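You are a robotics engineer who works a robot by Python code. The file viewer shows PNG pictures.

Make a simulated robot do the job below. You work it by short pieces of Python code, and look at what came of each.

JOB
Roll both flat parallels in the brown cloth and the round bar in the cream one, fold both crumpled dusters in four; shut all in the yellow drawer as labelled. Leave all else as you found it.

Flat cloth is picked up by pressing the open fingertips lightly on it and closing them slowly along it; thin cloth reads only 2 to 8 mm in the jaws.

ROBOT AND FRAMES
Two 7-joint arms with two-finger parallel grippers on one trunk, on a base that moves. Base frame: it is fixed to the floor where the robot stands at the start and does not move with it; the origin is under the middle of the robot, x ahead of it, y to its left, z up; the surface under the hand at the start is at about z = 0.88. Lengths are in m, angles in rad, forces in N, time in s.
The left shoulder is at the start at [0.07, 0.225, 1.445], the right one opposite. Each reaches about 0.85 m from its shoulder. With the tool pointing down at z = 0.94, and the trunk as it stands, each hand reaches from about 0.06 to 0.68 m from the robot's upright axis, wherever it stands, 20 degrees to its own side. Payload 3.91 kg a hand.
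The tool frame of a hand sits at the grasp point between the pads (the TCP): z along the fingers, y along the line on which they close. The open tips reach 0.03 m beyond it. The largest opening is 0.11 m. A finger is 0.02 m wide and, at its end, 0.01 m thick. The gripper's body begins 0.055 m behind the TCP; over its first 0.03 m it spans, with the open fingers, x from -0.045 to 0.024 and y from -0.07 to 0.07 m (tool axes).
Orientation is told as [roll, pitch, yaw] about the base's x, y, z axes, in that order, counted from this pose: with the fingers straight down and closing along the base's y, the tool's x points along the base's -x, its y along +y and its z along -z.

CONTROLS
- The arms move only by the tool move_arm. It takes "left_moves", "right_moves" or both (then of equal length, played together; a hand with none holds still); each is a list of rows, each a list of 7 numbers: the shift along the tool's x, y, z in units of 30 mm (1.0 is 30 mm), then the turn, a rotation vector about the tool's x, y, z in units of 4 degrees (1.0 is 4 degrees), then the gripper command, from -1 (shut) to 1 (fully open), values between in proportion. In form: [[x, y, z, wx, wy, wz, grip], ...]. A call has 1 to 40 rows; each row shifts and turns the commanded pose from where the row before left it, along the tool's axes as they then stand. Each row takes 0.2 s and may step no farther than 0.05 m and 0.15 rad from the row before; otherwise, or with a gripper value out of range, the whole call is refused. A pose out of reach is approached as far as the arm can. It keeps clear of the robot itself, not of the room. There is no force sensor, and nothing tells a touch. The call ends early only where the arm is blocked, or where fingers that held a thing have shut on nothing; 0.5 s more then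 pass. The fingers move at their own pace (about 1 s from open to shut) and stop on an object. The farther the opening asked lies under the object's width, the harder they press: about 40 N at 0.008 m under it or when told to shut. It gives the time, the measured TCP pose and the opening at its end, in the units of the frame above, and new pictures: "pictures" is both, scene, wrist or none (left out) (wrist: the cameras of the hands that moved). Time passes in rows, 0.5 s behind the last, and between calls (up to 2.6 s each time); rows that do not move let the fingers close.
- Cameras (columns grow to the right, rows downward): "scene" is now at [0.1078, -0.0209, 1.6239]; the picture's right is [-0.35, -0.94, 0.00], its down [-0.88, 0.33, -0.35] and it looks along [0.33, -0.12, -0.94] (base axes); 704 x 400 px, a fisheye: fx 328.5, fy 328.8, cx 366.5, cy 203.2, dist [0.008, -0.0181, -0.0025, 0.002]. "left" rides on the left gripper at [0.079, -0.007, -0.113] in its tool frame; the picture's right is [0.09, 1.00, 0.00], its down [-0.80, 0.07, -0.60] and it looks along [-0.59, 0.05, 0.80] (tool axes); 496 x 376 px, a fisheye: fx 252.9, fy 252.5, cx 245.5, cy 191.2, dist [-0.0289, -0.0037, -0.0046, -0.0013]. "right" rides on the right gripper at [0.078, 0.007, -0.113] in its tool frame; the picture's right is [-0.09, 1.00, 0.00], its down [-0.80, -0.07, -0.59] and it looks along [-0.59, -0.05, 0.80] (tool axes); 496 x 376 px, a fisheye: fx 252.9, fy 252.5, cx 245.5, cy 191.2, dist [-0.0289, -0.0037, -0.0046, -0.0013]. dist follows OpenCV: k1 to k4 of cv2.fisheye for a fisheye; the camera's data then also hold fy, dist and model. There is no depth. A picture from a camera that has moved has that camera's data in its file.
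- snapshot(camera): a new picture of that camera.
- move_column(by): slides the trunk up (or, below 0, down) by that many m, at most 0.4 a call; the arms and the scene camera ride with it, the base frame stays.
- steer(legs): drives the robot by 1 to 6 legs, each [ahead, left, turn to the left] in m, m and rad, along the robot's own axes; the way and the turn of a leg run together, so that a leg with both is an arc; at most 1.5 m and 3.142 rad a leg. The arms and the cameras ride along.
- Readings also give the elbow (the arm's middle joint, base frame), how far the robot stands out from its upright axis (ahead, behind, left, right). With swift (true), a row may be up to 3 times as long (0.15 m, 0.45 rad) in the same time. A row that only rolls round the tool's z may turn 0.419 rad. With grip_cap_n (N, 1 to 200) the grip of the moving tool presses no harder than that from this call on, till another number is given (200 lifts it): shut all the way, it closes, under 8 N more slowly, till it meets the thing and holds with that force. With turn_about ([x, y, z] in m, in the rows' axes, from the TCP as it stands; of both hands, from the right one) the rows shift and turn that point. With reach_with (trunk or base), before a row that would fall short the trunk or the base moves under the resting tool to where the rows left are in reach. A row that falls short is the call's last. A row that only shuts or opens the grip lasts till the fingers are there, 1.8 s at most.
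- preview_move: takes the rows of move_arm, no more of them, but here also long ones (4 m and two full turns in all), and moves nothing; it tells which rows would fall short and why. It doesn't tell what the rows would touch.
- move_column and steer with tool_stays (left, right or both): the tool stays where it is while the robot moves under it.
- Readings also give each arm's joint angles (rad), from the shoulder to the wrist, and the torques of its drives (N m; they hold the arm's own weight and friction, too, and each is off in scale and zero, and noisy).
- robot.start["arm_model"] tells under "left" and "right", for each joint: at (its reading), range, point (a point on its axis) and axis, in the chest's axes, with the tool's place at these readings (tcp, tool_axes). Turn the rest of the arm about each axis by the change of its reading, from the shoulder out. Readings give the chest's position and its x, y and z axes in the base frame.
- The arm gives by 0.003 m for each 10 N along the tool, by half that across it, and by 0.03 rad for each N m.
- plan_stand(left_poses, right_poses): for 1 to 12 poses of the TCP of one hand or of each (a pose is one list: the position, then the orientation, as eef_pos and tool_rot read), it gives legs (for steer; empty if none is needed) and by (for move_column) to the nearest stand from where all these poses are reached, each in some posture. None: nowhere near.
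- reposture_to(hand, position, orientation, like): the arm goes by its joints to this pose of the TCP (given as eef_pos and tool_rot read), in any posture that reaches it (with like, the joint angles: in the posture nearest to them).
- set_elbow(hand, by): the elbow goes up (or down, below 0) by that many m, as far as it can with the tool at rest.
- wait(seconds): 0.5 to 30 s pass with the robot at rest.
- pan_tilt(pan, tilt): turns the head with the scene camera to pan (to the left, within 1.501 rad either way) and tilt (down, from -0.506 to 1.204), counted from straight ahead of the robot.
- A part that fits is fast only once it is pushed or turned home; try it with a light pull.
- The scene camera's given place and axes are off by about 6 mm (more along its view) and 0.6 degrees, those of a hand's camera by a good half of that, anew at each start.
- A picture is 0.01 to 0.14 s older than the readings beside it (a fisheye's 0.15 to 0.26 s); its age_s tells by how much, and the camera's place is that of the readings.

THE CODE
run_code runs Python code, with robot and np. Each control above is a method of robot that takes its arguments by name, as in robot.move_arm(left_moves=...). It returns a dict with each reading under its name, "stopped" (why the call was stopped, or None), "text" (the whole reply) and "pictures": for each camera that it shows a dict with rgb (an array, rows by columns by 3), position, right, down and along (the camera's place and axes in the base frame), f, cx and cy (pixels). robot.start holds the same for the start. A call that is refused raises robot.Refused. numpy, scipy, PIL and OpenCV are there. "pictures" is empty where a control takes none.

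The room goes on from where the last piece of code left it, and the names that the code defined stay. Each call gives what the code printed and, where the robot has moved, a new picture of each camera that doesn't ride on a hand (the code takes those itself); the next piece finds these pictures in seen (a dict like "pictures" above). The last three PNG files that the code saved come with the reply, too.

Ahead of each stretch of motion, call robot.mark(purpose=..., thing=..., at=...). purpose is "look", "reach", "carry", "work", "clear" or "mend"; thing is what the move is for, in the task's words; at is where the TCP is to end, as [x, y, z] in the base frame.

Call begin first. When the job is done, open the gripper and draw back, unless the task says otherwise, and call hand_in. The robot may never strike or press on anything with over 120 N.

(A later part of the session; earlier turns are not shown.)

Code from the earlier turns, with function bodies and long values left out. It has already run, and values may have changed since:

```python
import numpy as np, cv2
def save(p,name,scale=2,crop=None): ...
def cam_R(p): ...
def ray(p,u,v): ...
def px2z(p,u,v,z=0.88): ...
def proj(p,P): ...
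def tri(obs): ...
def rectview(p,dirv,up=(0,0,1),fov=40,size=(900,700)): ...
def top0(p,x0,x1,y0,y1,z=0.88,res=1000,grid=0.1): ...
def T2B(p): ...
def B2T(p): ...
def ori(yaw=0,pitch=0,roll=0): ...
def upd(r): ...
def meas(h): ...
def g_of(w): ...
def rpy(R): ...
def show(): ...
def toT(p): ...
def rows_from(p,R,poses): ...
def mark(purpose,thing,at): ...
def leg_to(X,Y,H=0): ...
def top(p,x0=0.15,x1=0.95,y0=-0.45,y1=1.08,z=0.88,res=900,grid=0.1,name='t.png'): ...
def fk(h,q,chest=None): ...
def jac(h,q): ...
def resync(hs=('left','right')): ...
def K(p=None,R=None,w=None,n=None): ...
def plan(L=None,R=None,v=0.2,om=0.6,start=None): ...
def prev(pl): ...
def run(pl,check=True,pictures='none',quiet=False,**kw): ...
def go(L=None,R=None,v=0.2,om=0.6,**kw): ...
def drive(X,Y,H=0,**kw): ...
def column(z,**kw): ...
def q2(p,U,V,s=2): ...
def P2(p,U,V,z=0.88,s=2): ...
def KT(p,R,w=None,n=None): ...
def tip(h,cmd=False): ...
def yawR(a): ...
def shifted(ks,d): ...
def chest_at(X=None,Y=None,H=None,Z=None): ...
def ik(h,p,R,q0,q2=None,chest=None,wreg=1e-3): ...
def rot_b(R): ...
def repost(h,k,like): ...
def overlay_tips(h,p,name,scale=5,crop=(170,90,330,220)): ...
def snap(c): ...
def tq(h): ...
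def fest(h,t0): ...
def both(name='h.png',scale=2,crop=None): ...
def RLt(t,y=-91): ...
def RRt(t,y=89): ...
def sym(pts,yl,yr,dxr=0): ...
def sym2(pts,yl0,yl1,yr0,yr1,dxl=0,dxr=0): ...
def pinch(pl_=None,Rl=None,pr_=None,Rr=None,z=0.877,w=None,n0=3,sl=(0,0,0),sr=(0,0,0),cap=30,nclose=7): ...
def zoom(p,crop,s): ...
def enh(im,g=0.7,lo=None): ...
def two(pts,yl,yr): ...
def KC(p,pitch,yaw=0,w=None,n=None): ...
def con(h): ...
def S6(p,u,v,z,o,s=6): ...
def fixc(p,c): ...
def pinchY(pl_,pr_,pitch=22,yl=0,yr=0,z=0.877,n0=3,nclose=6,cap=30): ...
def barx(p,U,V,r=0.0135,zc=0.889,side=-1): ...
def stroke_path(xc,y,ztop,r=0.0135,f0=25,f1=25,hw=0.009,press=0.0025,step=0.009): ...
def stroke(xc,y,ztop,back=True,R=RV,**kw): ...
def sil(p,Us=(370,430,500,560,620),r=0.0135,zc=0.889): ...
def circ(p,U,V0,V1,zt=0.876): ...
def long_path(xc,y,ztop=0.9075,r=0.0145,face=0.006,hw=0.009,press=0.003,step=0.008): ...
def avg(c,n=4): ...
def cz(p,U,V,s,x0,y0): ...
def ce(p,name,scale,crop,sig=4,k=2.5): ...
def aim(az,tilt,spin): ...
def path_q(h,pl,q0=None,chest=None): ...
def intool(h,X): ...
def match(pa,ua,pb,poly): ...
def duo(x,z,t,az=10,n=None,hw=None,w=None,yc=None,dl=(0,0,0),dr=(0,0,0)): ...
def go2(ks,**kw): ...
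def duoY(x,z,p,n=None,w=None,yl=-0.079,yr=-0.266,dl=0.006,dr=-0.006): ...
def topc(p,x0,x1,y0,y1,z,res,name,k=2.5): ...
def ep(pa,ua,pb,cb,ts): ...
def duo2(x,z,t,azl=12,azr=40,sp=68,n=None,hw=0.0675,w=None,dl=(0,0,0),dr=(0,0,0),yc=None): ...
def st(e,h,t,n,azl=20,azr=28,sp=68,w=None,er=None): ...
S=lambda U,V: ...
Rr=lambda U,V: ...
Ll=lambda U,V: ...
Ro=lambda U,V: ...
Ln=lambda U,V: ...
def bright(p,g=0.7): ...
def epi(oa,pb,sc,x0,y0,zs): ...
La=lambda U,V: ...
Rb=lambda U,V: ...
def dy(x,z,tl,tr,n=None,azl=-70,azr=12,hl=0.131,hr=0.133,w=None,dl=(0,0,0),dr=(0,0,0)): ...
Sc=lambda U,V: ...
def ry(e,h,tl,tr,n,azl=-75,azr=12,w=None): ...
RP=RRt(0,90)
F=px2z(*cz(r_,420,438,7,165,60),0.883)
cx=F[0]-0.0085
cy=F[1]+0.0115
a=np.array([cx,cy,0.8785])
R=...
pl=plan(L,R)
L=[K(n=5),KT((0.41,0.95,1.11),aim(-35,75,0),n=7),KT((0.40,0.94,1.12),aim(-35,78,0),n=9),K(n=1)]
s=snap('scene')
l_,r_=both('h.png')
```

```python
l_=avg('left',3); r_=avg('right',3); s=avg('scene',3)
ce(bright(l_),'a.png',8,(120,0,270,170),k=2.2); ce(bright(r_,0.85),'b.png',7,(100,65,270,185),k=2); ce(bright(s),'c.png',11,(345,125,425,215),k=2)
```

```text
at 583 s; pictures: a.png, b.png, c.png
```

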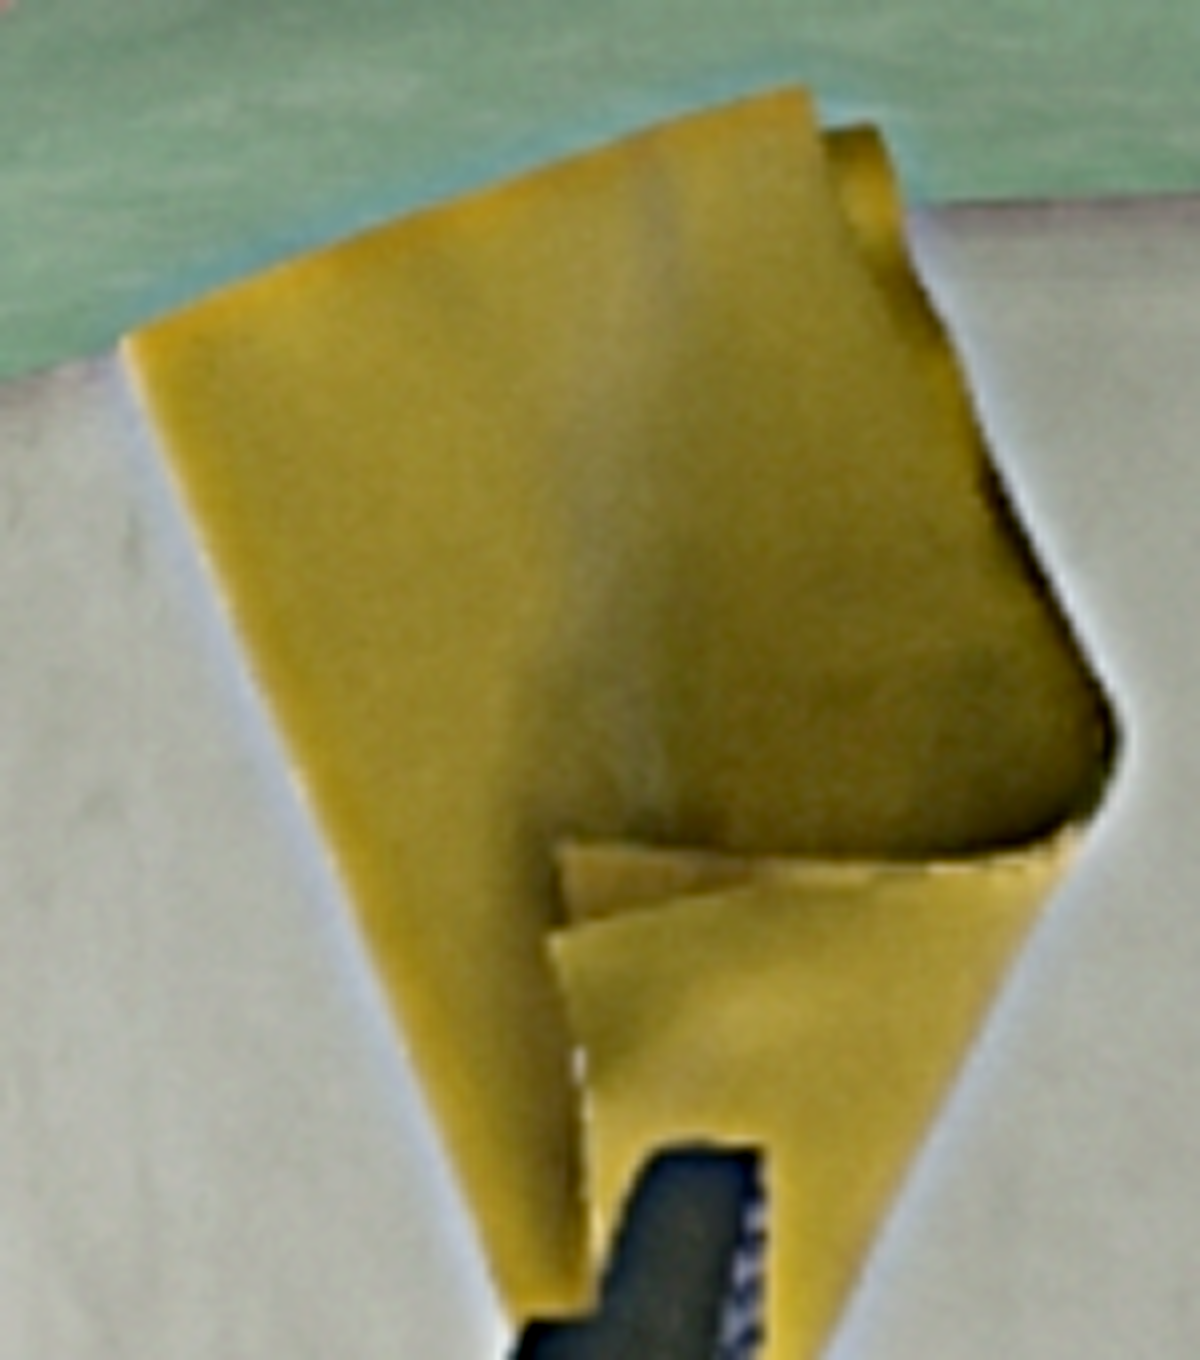

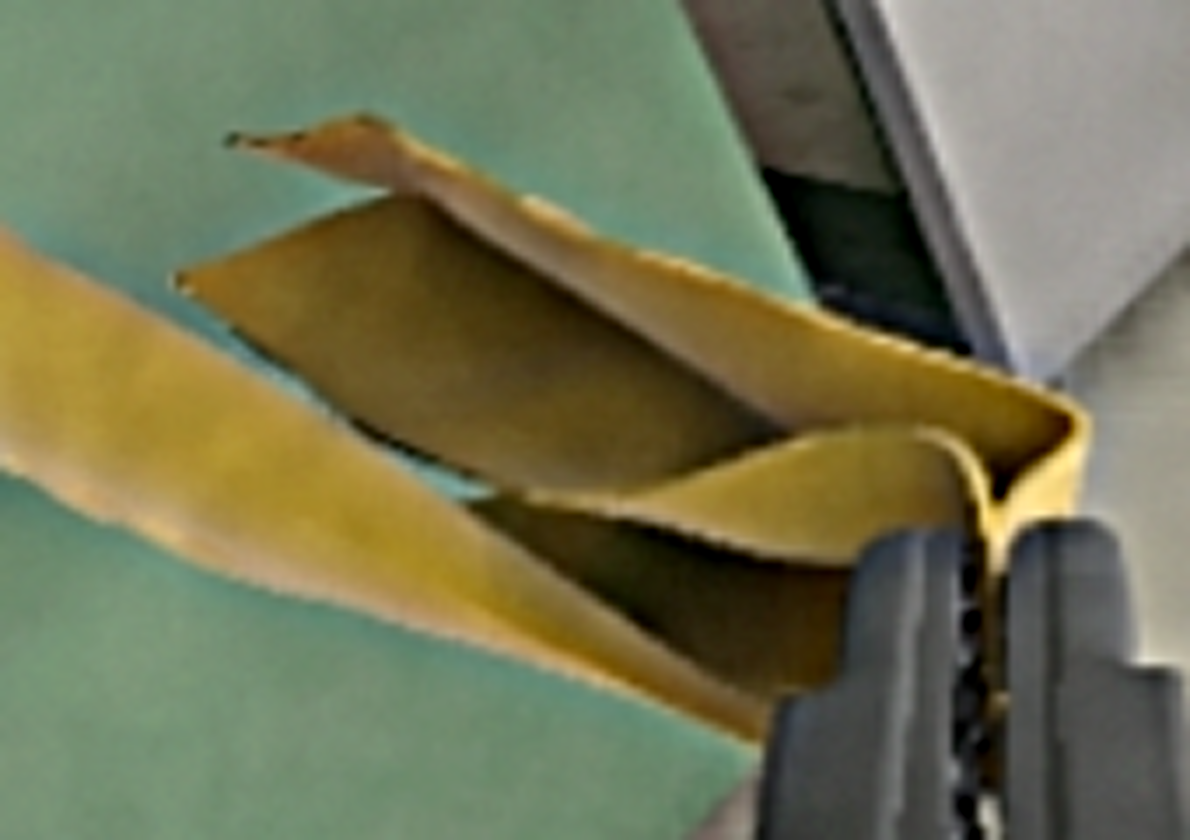

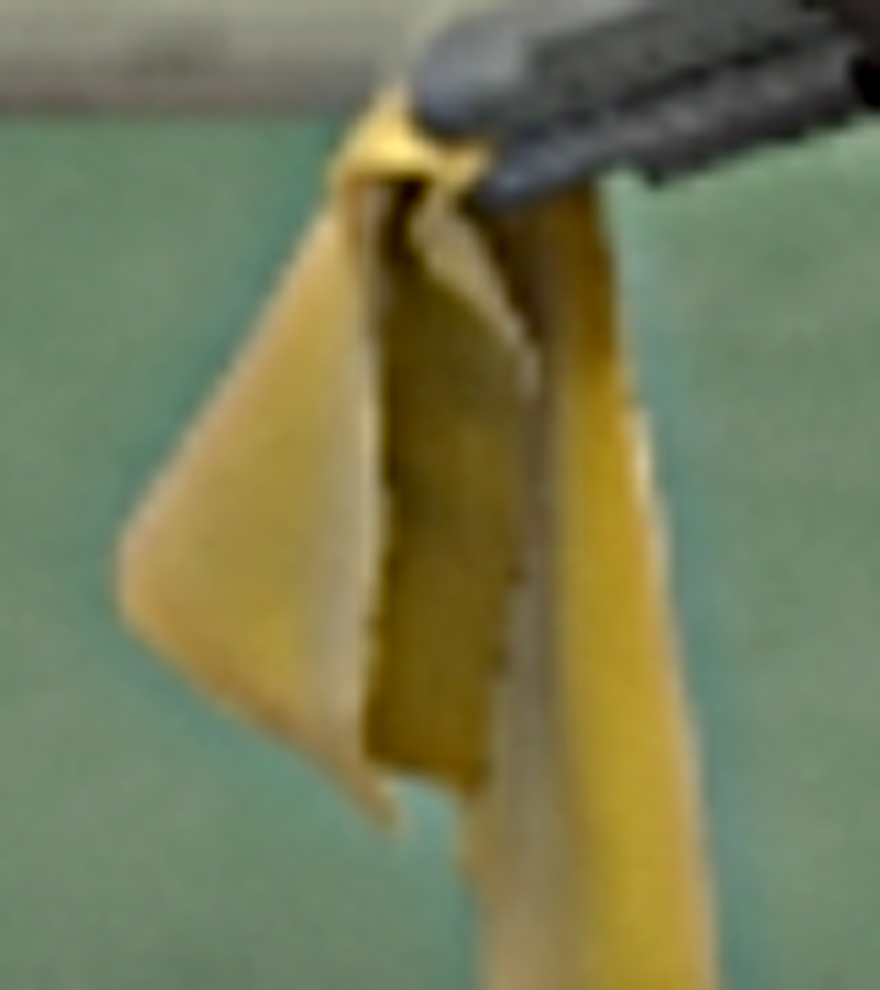

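```python
La=lambda U,V: cz(l_,U,V,8,120,0); Rb=lambda U,V: cz(r_,U,V,7,100,65); Sc=lambda U,V: cz(s,U,V,11,345,125)
print('outer',tri([La(548,937),Rb(228,140)]),tri([La(548,937),Rb(228,140),Sc(395,828)]))
print('inner',tri([La(558,848),Rb(175,283)]),tri([La(558,848),Rb(175,283),Sc(482,800)]))
def match(oa,pb,poly,sc,x0,y0,ts=np.linspace(0.1,0.5,401)):
    o=np.array(oa[0]['position']); d=ray(*oa); X=o+ts[:,None]*d
    uv=(proj(pb,X)-[x0,y0]+.5)*sc; poly=np.array(poly,float)
    P=np.vstack([np.linspace(poly[i],poly[i+1],50) for i in range(len(poly)-1)])
    dd=np.linalg.norm(uv[:,None]-P[None],axis=2); i=dd.min(1).argmin(); return np.round(X[i],4),round(dd.min(),1)
for uv in [(650,905),(760,878),(900,872),(1080,825)]:
    print('outer edge',match(La(*uv),s,[(395,828),(340,760),(220,680),(125,610)],11,345,125))
for uv in [(650,848),(760,858)]:
    print('inner edge',match(La(*uv),r_,[(175,283),(300,225),(410,192)],7,100,65))
print('outer up',match(La(578,1060),r_,[(228,140),(290,140),(365,118),(520,205),(700,275)],7,100,65))
print('fold low',tri([La(125,340),Sc(700,1500)]) if False else '', tip('right'))
```

```text
outer (array([0.49476043, 0.78746298, 1.11763749]), [array([1.1, 0.5]), array([-1.5, -0.1])]) (array([0.4935253 , 0.78875822, 1.11659112]), [array([ 1.1, -0.1]), array([-1.5, -2. ]), array([ 0.5, -0.9])])
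inner (array([0.51119286, 0.77239908, 1.10513734]), [array([1.2, 0.6]), array([-1.7, -0.2])]) (array([0.50951973, 0.77310547, 1.10401483]), [array([ 0.7, -0.1]), array([-2.4, -1.9]), array([ 0. , -1.4])])
outer edge (array([0.5066, 0.7968, 1.1116]), np.float64(1.7))
outer edge (array([0.5202, 0.8082, 1.1068]), np.float64(2.3))
outer edge (array([0.536 , 0.8247, 1.1047]), np.float64(1.3))
outer edge (array([0.5603, 0.8434, 1.095 ]), np.float64(28.3))
inner edge (array([0.5171, 0.7862, 1.1035]), np.float64(0.5))
inner edge (array([0.5241, 0.8046, 1.1039]), np.float64(1.5))
outer up (array([0.4963, 0.792 , 1.137 ]), np.float64(2.3))
fold low  [0.52856623 0.77989602 1.25527517]
at 583 s; pictures: none, as the robot has not moved
```

```python
mark('reach','yellow duster: double corner',(0.52,0.82,1.125))
R=[KT((0.54,0.79,1.255),aim(35,45,-85),n=5),KT((0.545,0.80,1.255),aim(8,42,-85),n=6),K(n=1)]
L=[KT((0.43,0.90,1.125),aim(-25,78,0),n=5),KT((0.47,0.838,1.13),aim(-13,78,0),0.042,n=6),KT((0.476,0.832,1.13),aim(-12,78,0),n=1)]
go(L,R); show()
l_=avg('left',2); r_=avg('right',2); s=avg('scene',2); both('h.png')
ce(bright(l_),'a.png',6,(150,10,350,210),k=2.2); ce(bright(r_,0.85),'b.png',7,(100,65,270,185),k=2)
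```

```text
NOT RUN: right hand would fall short: row 3, 4, 5, 6, 7, 8, 9 (row 3: joint 5, 7 at its end (1 is at the shoulder); short by 0.002 m and 0.052 rad; another posture of the arm reaches the last pose; with reach_with the robot looks for a place from which the rows are in reach)
left [0.3744 0.9561 1.1262] rpy [  0.2 -78.3 -35. ] w 0.0395 q [0.047, 1.3, -1.288, 2.269, 0.717, -0.012, 0.634] elb [0.09 1.33 1.35]
right [0.5194 0.7595 1.2753] rpy [ 48.   -3.8 -20.7] w 0.0023 q [0.937, 0.782, -0.714, 1.936, -1.234, -0.101, 2.768] elb [0.26 0.39 1.32]
t 580.2 robot [0.002 0.82 ] 0.003 chest z 1.4439 stopped None
at 583 s; pictures: scene, h.png, a.png, b.png
```

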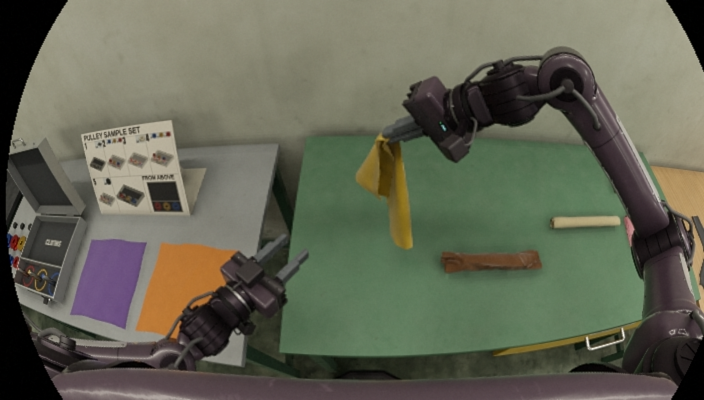

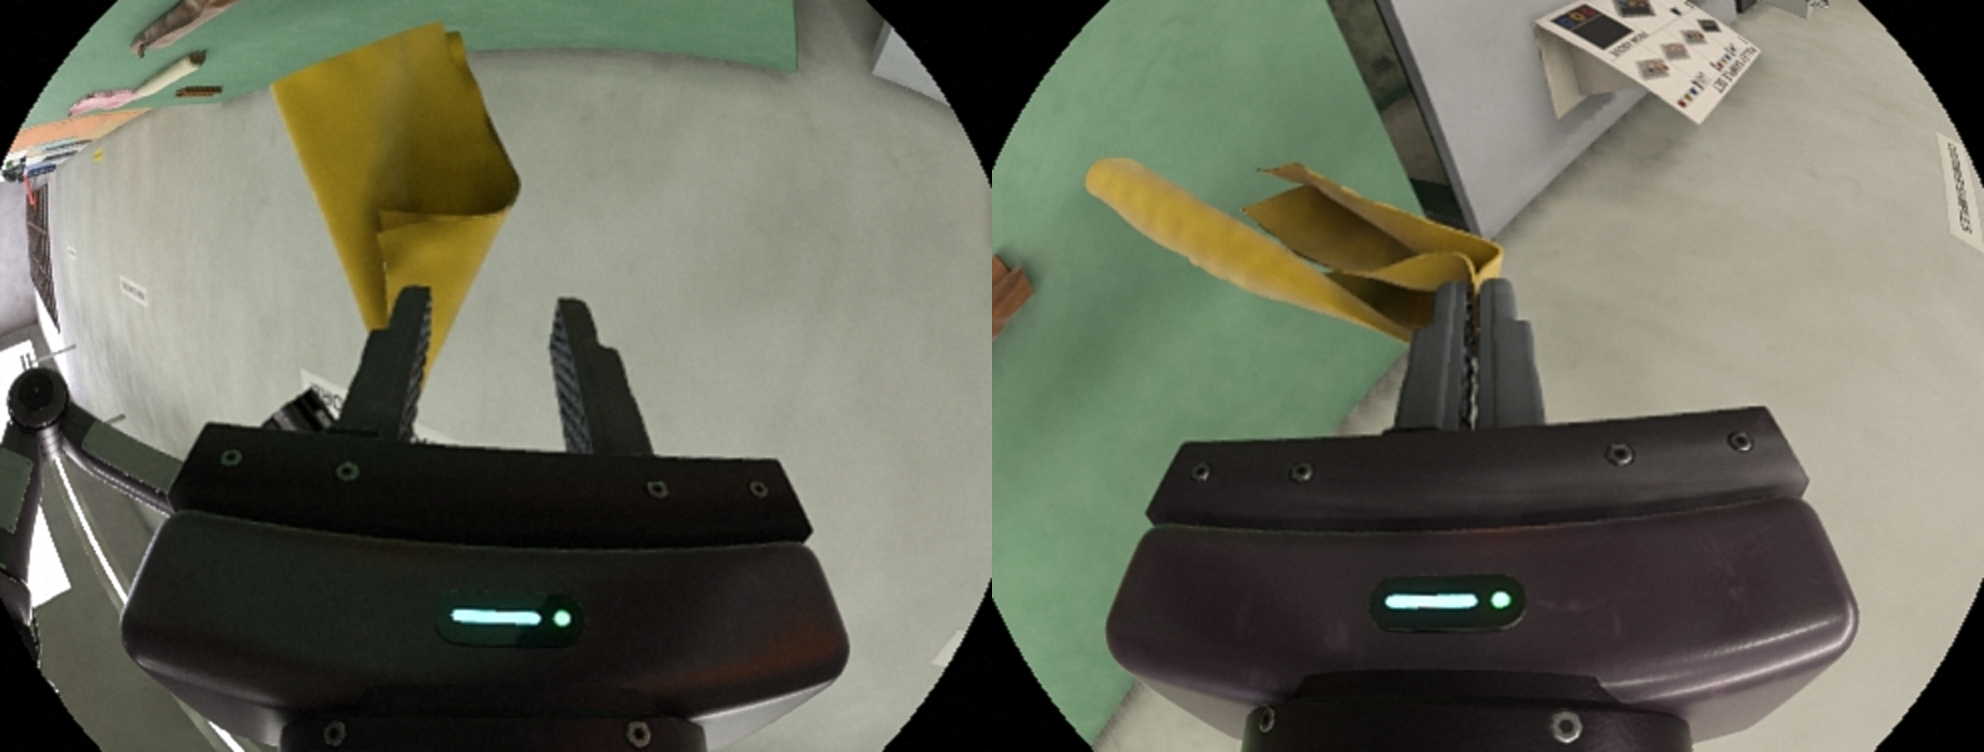

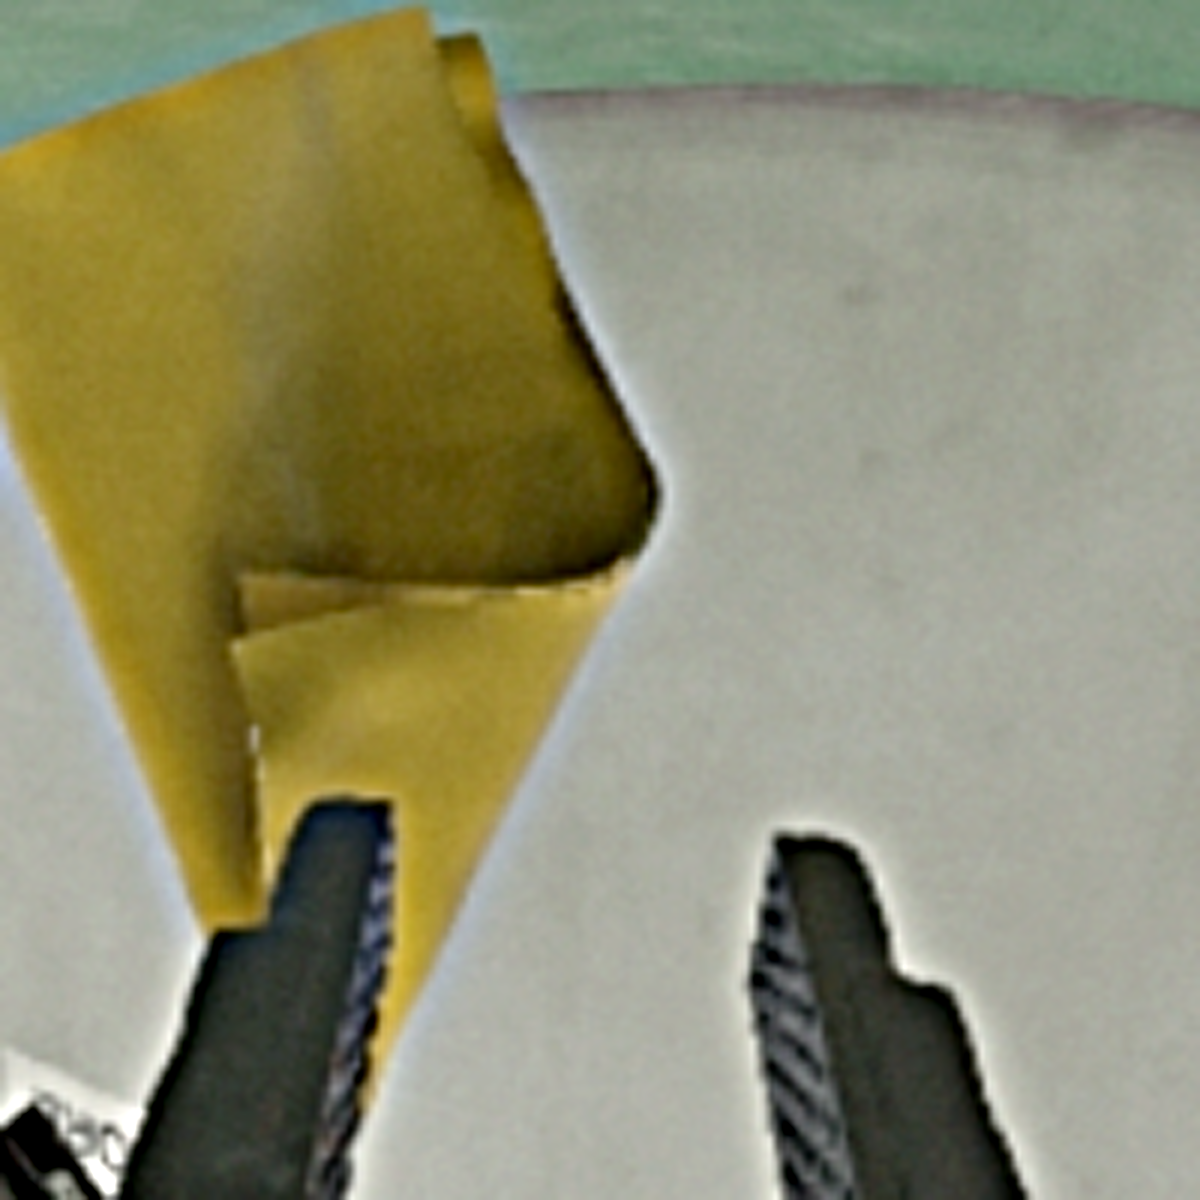

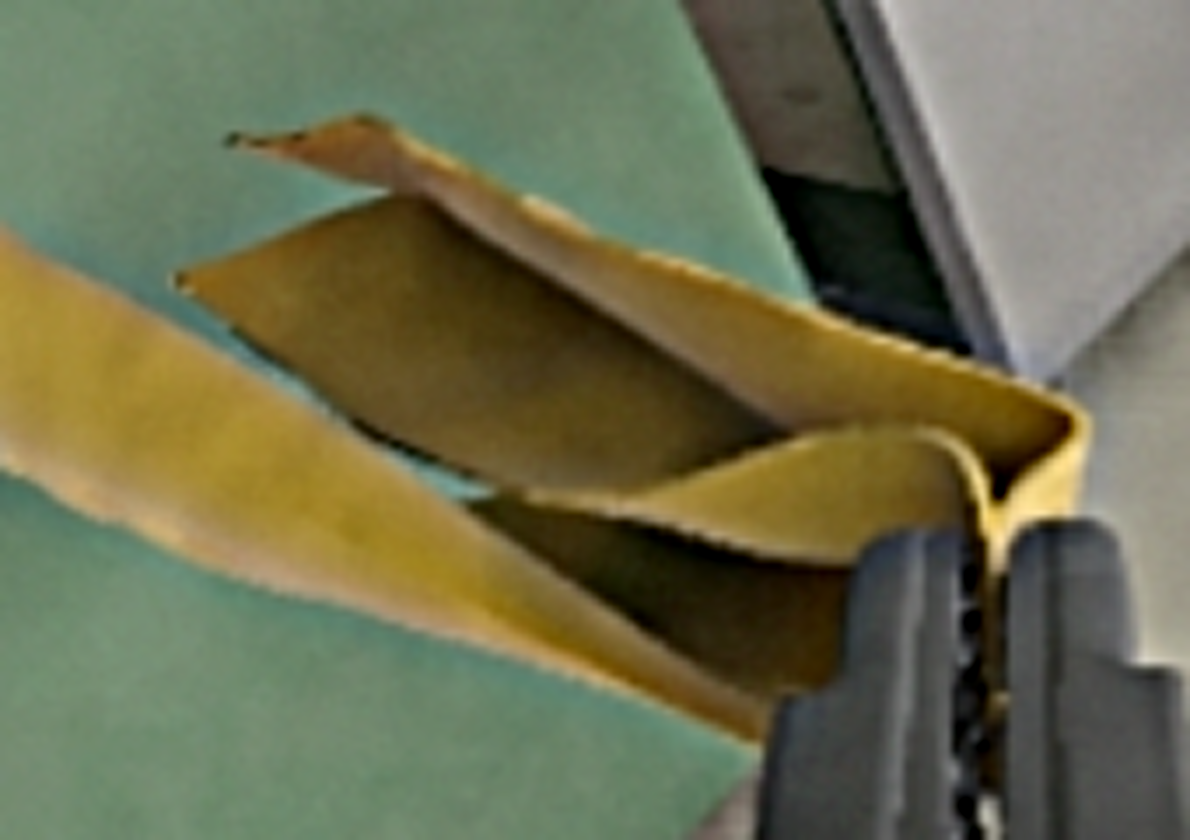

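```python
def tp(R):
    pl=plan(None,R); t=prev(pl); return len(pl['right']),t[:150]
print(tp([KT((0.54,0.79,1.255),aim(40,60,-80)),KT((0.545,0.80,1.255),aim(8,60,-80))]))
print(tp([KT((0.54,0.77,1.255),aim(45,55,-70)),KT((0.545,0.78,1.255),aim(8,55,-75))]))
print(tp([KT((0.55,0.75,1.245),aim(45,50,-70)),KT((0.57,0.78,1.245),aim(8,50,-80))]))
print(tp([KT((0.55,0.78,1.245),aim(45,65,-85)),KT((0.57,0.79,1.245),aim(10,65,-85))]))
print(tp([KT((0.55,0.78,1.245),aim(50,48,-65)),KT((0.56,0.79,1.245),aim(20,50,-60)),KT((0.56,0.79,1.245),aim(8,48,-85))]))
```

```text
(9, 'every row is in reach')
(9, 'every row is in reach')
(10, 'right hand would fall short: row 8 (row 8: joint 5, 7 at its end (1 is at the shoulder); short by 0.004 m and 0.052 rad; another posture of the arm re')
(10, 'every row is in reach')
(12, 'right hand would fall short: row 8, 9, 10 (row 8: joint 5, 7 at its end (1 is at the shoulder); short by 0.003 m and 0.122 rad; another posture of the')
at 583 s; pictures: scene
```

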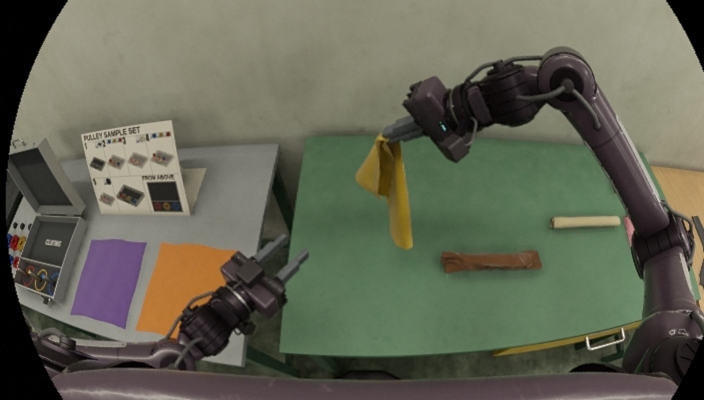

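```python
R=[KT((0.54,0.78,1.255),aim(40,56,-74),n=5),KT((0.545,0.795,1.255),aim(4,57,-77),n=8),K(n=1)]
L=[KT((0.425,0.90,1.125),aim(-25,78,0),n=5),KT((0.468,0.836,1.13),aim(-13,78,0),0.042,n=8),KT((0.470,0.833,1.13),aim(-12,78,0),n=1)]
go(L,R); show()
l_=snap('left'); r_=snap('right'); both('h.png')
ce(bright(l_),'a.png',6,(150,10,350,210),k=2.2); ce(bright(r_,0.85),'b.png',7,(70,65,270,200),k=2)
```

```text
left err mm [-2.  -0.3  0.1] rot 0.27 w 0.0426 tq [5.43, -1.28, 1.64, 7.79, 0.24, 1.03, 0.01]
right err mm [-1.8 -0.3  0.8] rot 0.33 w 0.0023 tq [9.8, -1.7, 5.92, 6.53, 0.84, 0.07, 0.02]
left [0.4392 0.8388 1.1363] rpy [ -0.8 -78.2 -11.2] w 0.0426 q [0.101, 0.508, -1.29, 2.054, 1.082, -0.419, 0.098] elb [0.11 1.17 1.17]
right [0.5181 0.7929 1.2721] rpy [ 56.6 -10.9 -78.7] w 0.0023 q [0.581, 0.34, -0.724, 2.147, -0.852, -1.571, 2.943] elb [0.25 0.5  1.21]
t 587.2 robot [0.002 0.82 ] 0.003 chest z 1.4438 stopped None
at 588 s; pictures: scene, h.png, a.png, b.png
```

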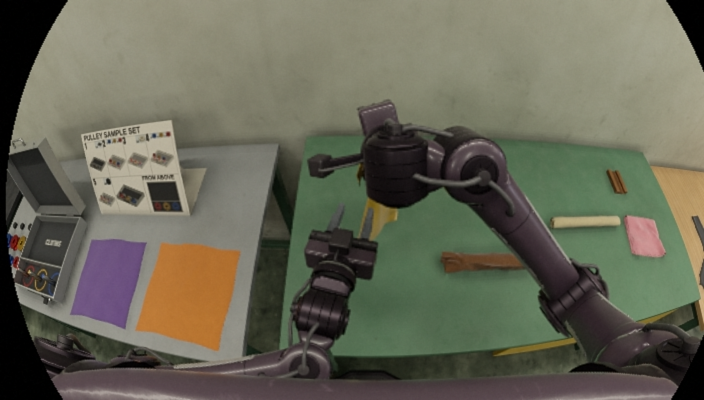

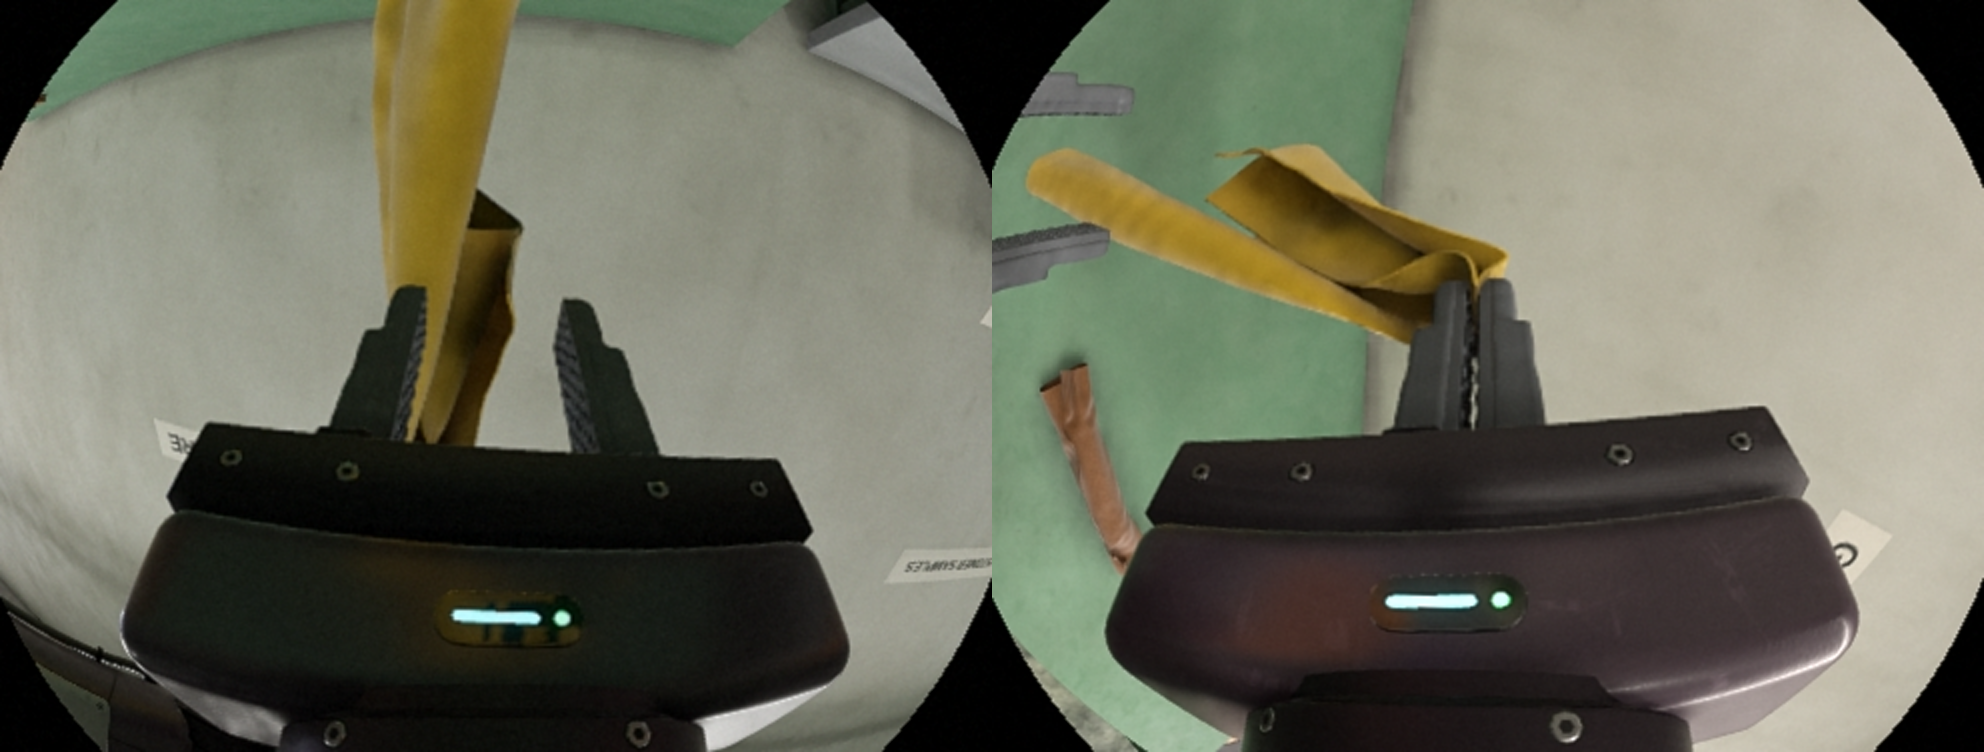

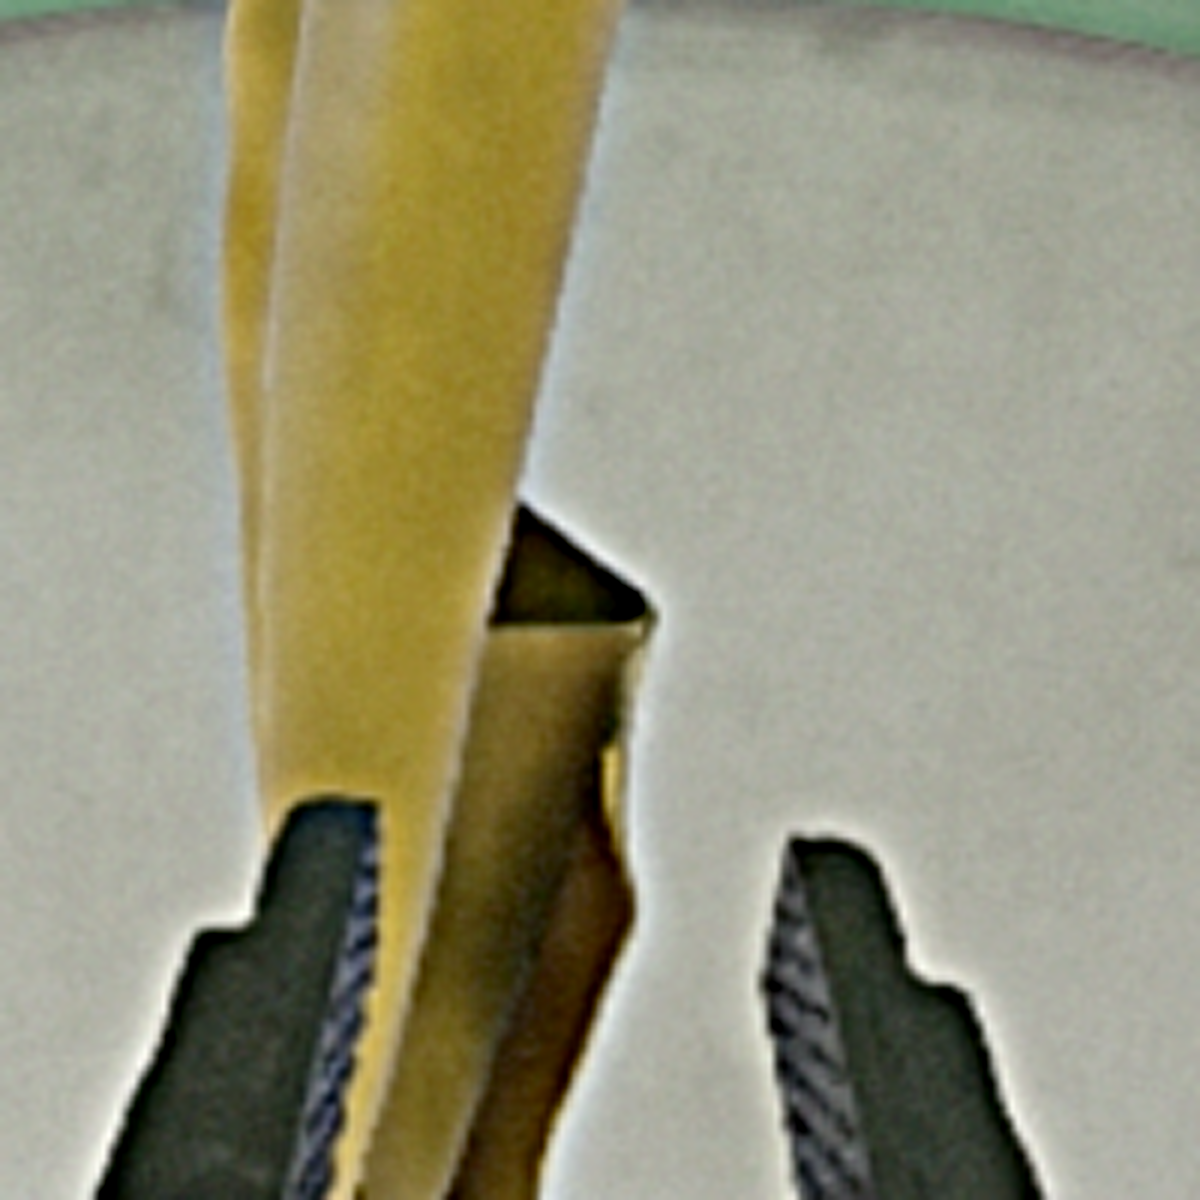

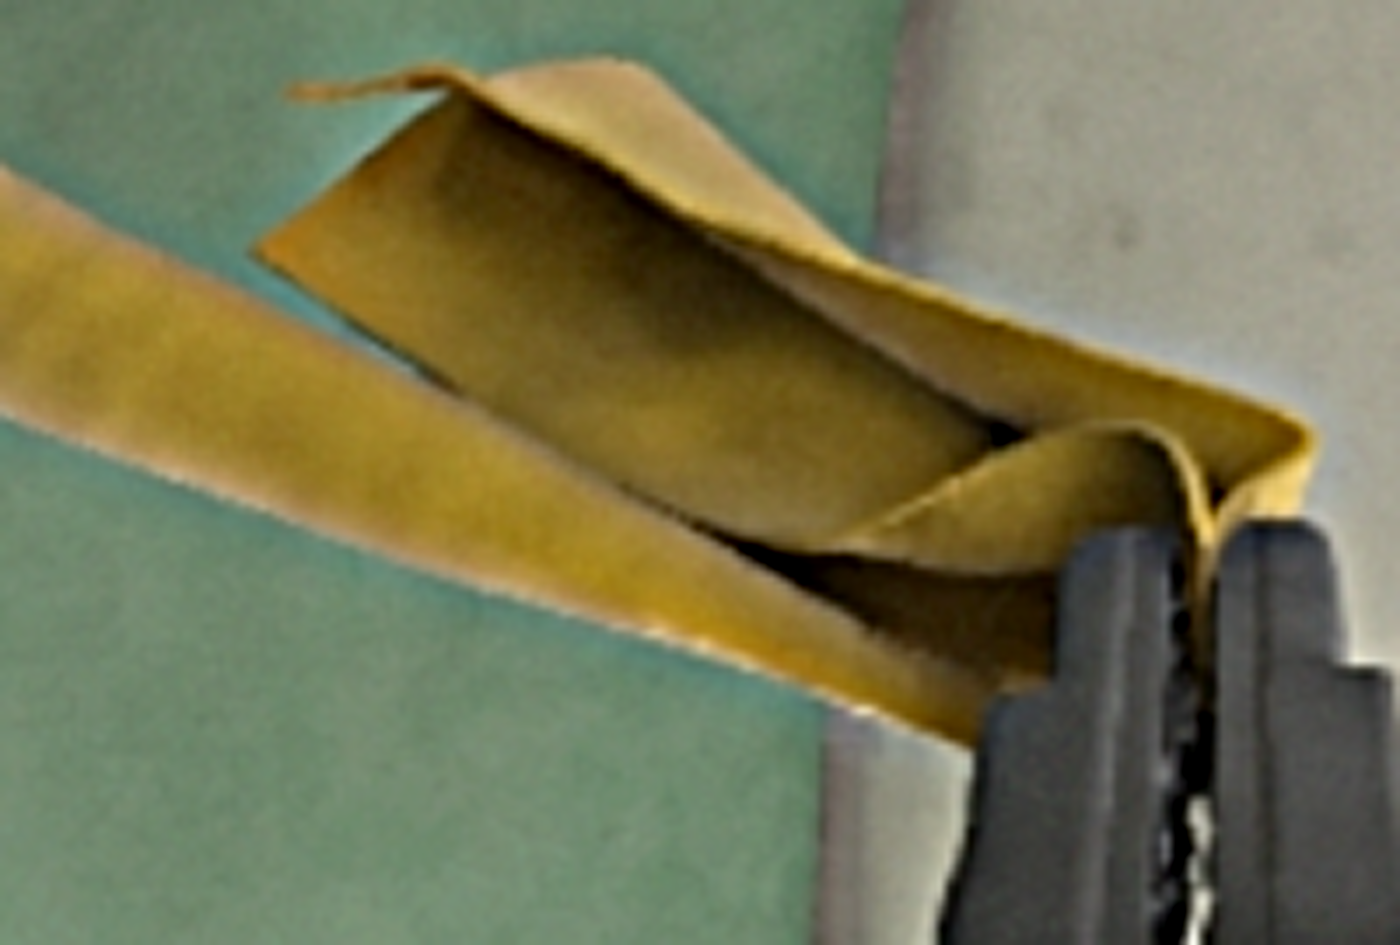

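```python
La=lambda U,V: cz(l_,U,V,6,150,10); Rb=lambda U,V: cz(r_,U,V,7,70,65)
def rayscan(o,pb,sc,x0,y0,zs):
    for z in zs:
        X=px2z(*o,z); print('    ',np.round(X,4),np.round((proj(pb,X[None])[0]-[x0,y0]+.5)*sc),intool('left',X))
for nm,uv in dict(outer=(287,93),inner=(252,250),join=(450,90),outerup=(440,68)).items():
    print(nm); rayscan(Rb(*uv),l_,6,150,10,(1.10,1.11,1.12,1.13,1.14))
for nm,uv in dict(tubeA=(300,305),tubeB=(150,250),tubeC=(250,510),tubeD=(450,395)).items():
    print(nm); rayscan(Rb(*uv),l_,6,150,10,(1.06,1.09,1.12,1.15))
```

```text
outer
     [0.5385 0.8224 1.1   ] [618. 576.] [0.015  0.0047 0.0758]
     [0.5329 0.8242 1.11  ] [618. 647.] [0.0064 0.0054 0.068 ]
     [0.5272 0.8261 1.12  ] [618. 720.] [-0.0022  0.006   0.0601]
     [0.5215 0.828  1.13  ] [618. 797.] [-0.0108  0.0066  0.0523]
     [0.5159 0.8299 1.14  ] [617. 876.] [-0.0193  0.0073  0.0444]
inner
     [0.5331 0.8002 1.1   ] [464. 565.] [ 0.0152 -0.0181  0.0752]
     [0.5277 0.803  1.11  ] [468. 635.] [ 0.0066 -0.0165  0.0673]
     [0.5223 0.8059 1.12  ] [473. 709.] [-0.002  -0.0148  0.0595]
     [0.5169 0.8088 1.13  ] [478. 786.] [-0.0106 -0.0132  0.0517]
     [0.5115 0.8116 1.14  ] [483. 866.] [-0.0192 -0.0115  0.0439]
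join
     [0.5676 0.819  1.1   ] [626. 564.] [0.009  0.0075 0.1043]
     [0.5606 0.8211 1.11  ] [626. 627.] [0.0007 0.008  0.0952]
     [0.5537 0.8231 1.12  ] [626. 693.] [-0.0076  0.0085  0.0861]
     [0.5467 0.8251 1.13  ] [625. 762.] [-0.0159  0.009   0.077 ]
     [0.5398 0.8271 1.14  ] [625. 834.] [-0.0242  0.0095  0.0678]
outerup
     [0.5654 0.8227 1.1   ] [646. 567.] [0.0096 0.0107 0.1015]
     [0.5586 0.8246 1.11  ] [645. 630.] [0.0013 0.011  0.0925]
     [0.5517 0.8264 1.12  ] [645. 697.] [-0.0071  0.0114  0.0835]
     [0.5449 0.8283 1.13  ] [644. 767.] [-0.0154  0.0118  0.0745]
     [0.538  0.8302 1.14  ] [643. 839.] [-0.0238  0.0121  0.0655]
tubeA
     [0.5646 0.7768 1.06  ] [397. 318.] [ 0.0471 -0.0344  0.1182]
     [0.5472 0.7867 1.09  ] [410. 492.] [ 0.0216 -0.0283  0.0934]
     [0.5299 0.7967 1.12  ] [426. 696.] [-0.0039 -0.0222  0.0687]
     [0.5125 0.8067 1.15  ] [446. 927.] [-0.0294 -0.0162  0.0439]
tubeB
     [0.5348 0.7929 1.06  ] [441. 303.] [ 0.0537 -0.0248  0.0865]
     [0.5209 0.801  1.09  ] [452. 501.] [ 0.0275 -0.0198  0.0653]
     [0.5069 0.8092 1.12  ] [467. 729.] [ 0.0012 -0.0148  0.0441]
     [0.4929 0.8173 1.15  ] [485. 982.] [-0.025  -0.0099  0.023 ]
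tubeC
     [0.5528 0.7417 1.06  ] [179. 313.] [ 0.0481 -0.0711  0.1141]
     [0.5367 0.7556 1.09  ] [203. 485.] [ 0.0225 -0.0609  0.0898]
     [0.5207 0.7696 1.12  ] [234. 689.] [-0.0031 -0.0506  0.0655]
     [0.5047 0.7836 1.15  ] [275. 922.] [-0.0287 -0.0404  0.0412]
tubeD
     [0.598 0.752 1.06 ] [327. 332.] [ 0.0394 -0.0516  0.1553]
     [0.5769 0.7648 1.09  ] [341. 483.] [ 0.0148 -0.0436  0.1263]
     [0.5557 0.7776 1.12  ] [360. 663.] [-0.0098 -0.0356  0.0973]
     [0.5345 0.7904 1.15  ] [384. 873.] [-0.0344 -0.0276  0.0683]
at 588 s; pictures: none, as the robot has not moved
```

```python
R=[KT((0.55,0.755,1.228),aim(10,55,-78),n=5),KT((0.552,0.785,1.19),aim(16,53,-79),n=4),KT((0.555,0.86,1.15),aim(26,52,-80),n=7)]
L=[KT((0.445,0.87,1.10),aim(-16,78,0),n=5),KT((0.44,0.90,1.06),aim(-18,77,0),n=4),KT((0.445,0.915,1.035),aim(-18,76,0),n=7)]
pl=plan(L,R); print(len(pl['left']),prev(pl))
```

```text
16 every row is in reach
at 588 s; pictures: scene
```

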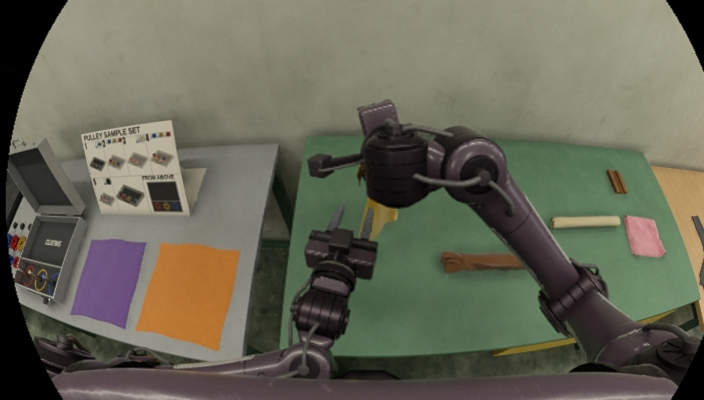

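```python
run(pl); show()
l_=snap('left'); r_=snap('right'); both('h.png')
ce(bright(l_),'a.png',6,(150,10,350,210),k=2.2); ce(bright(r_,0.85),'b.png',6,(40,45,270,220),k=2)
```

```text
left err mm [-1.9  0.5 -0.3] rot 0.13 w 0.0426 tq [5.41, 3.15, 2.46, 6.98, 0.99, 0.84, 0.02]
right err mm [-1.6  0.5  0.4] rot 0.24 w 0.0023 tq [9.65, -1.21, 6.87, 8.73, 0.92, 0.4, -0.09]
left [0.4154 0.9245 1.042 ] rpy [ -0.5 -76.  -17.5] w 0.0426 q [0.054, 0.834, -1.318, 1.941, 0.913, -0.202, 0.508] elb [0.09 1.25 1.23]
right [0.5322 0.8501 1.1689] rpy [ 51.7  -8.1 -57.9] w 0.0023 q [0.522, 0.435, -0.911, 1.953, -0.379, -1.084, 2.445] elb [0.23 0.48 1.21]
t 591.6 robot [0.002 0.82 ] 0.003 chest z 1.444 stopped None
at 593 s; pictures: scene, h.png, a.png, b.png
```

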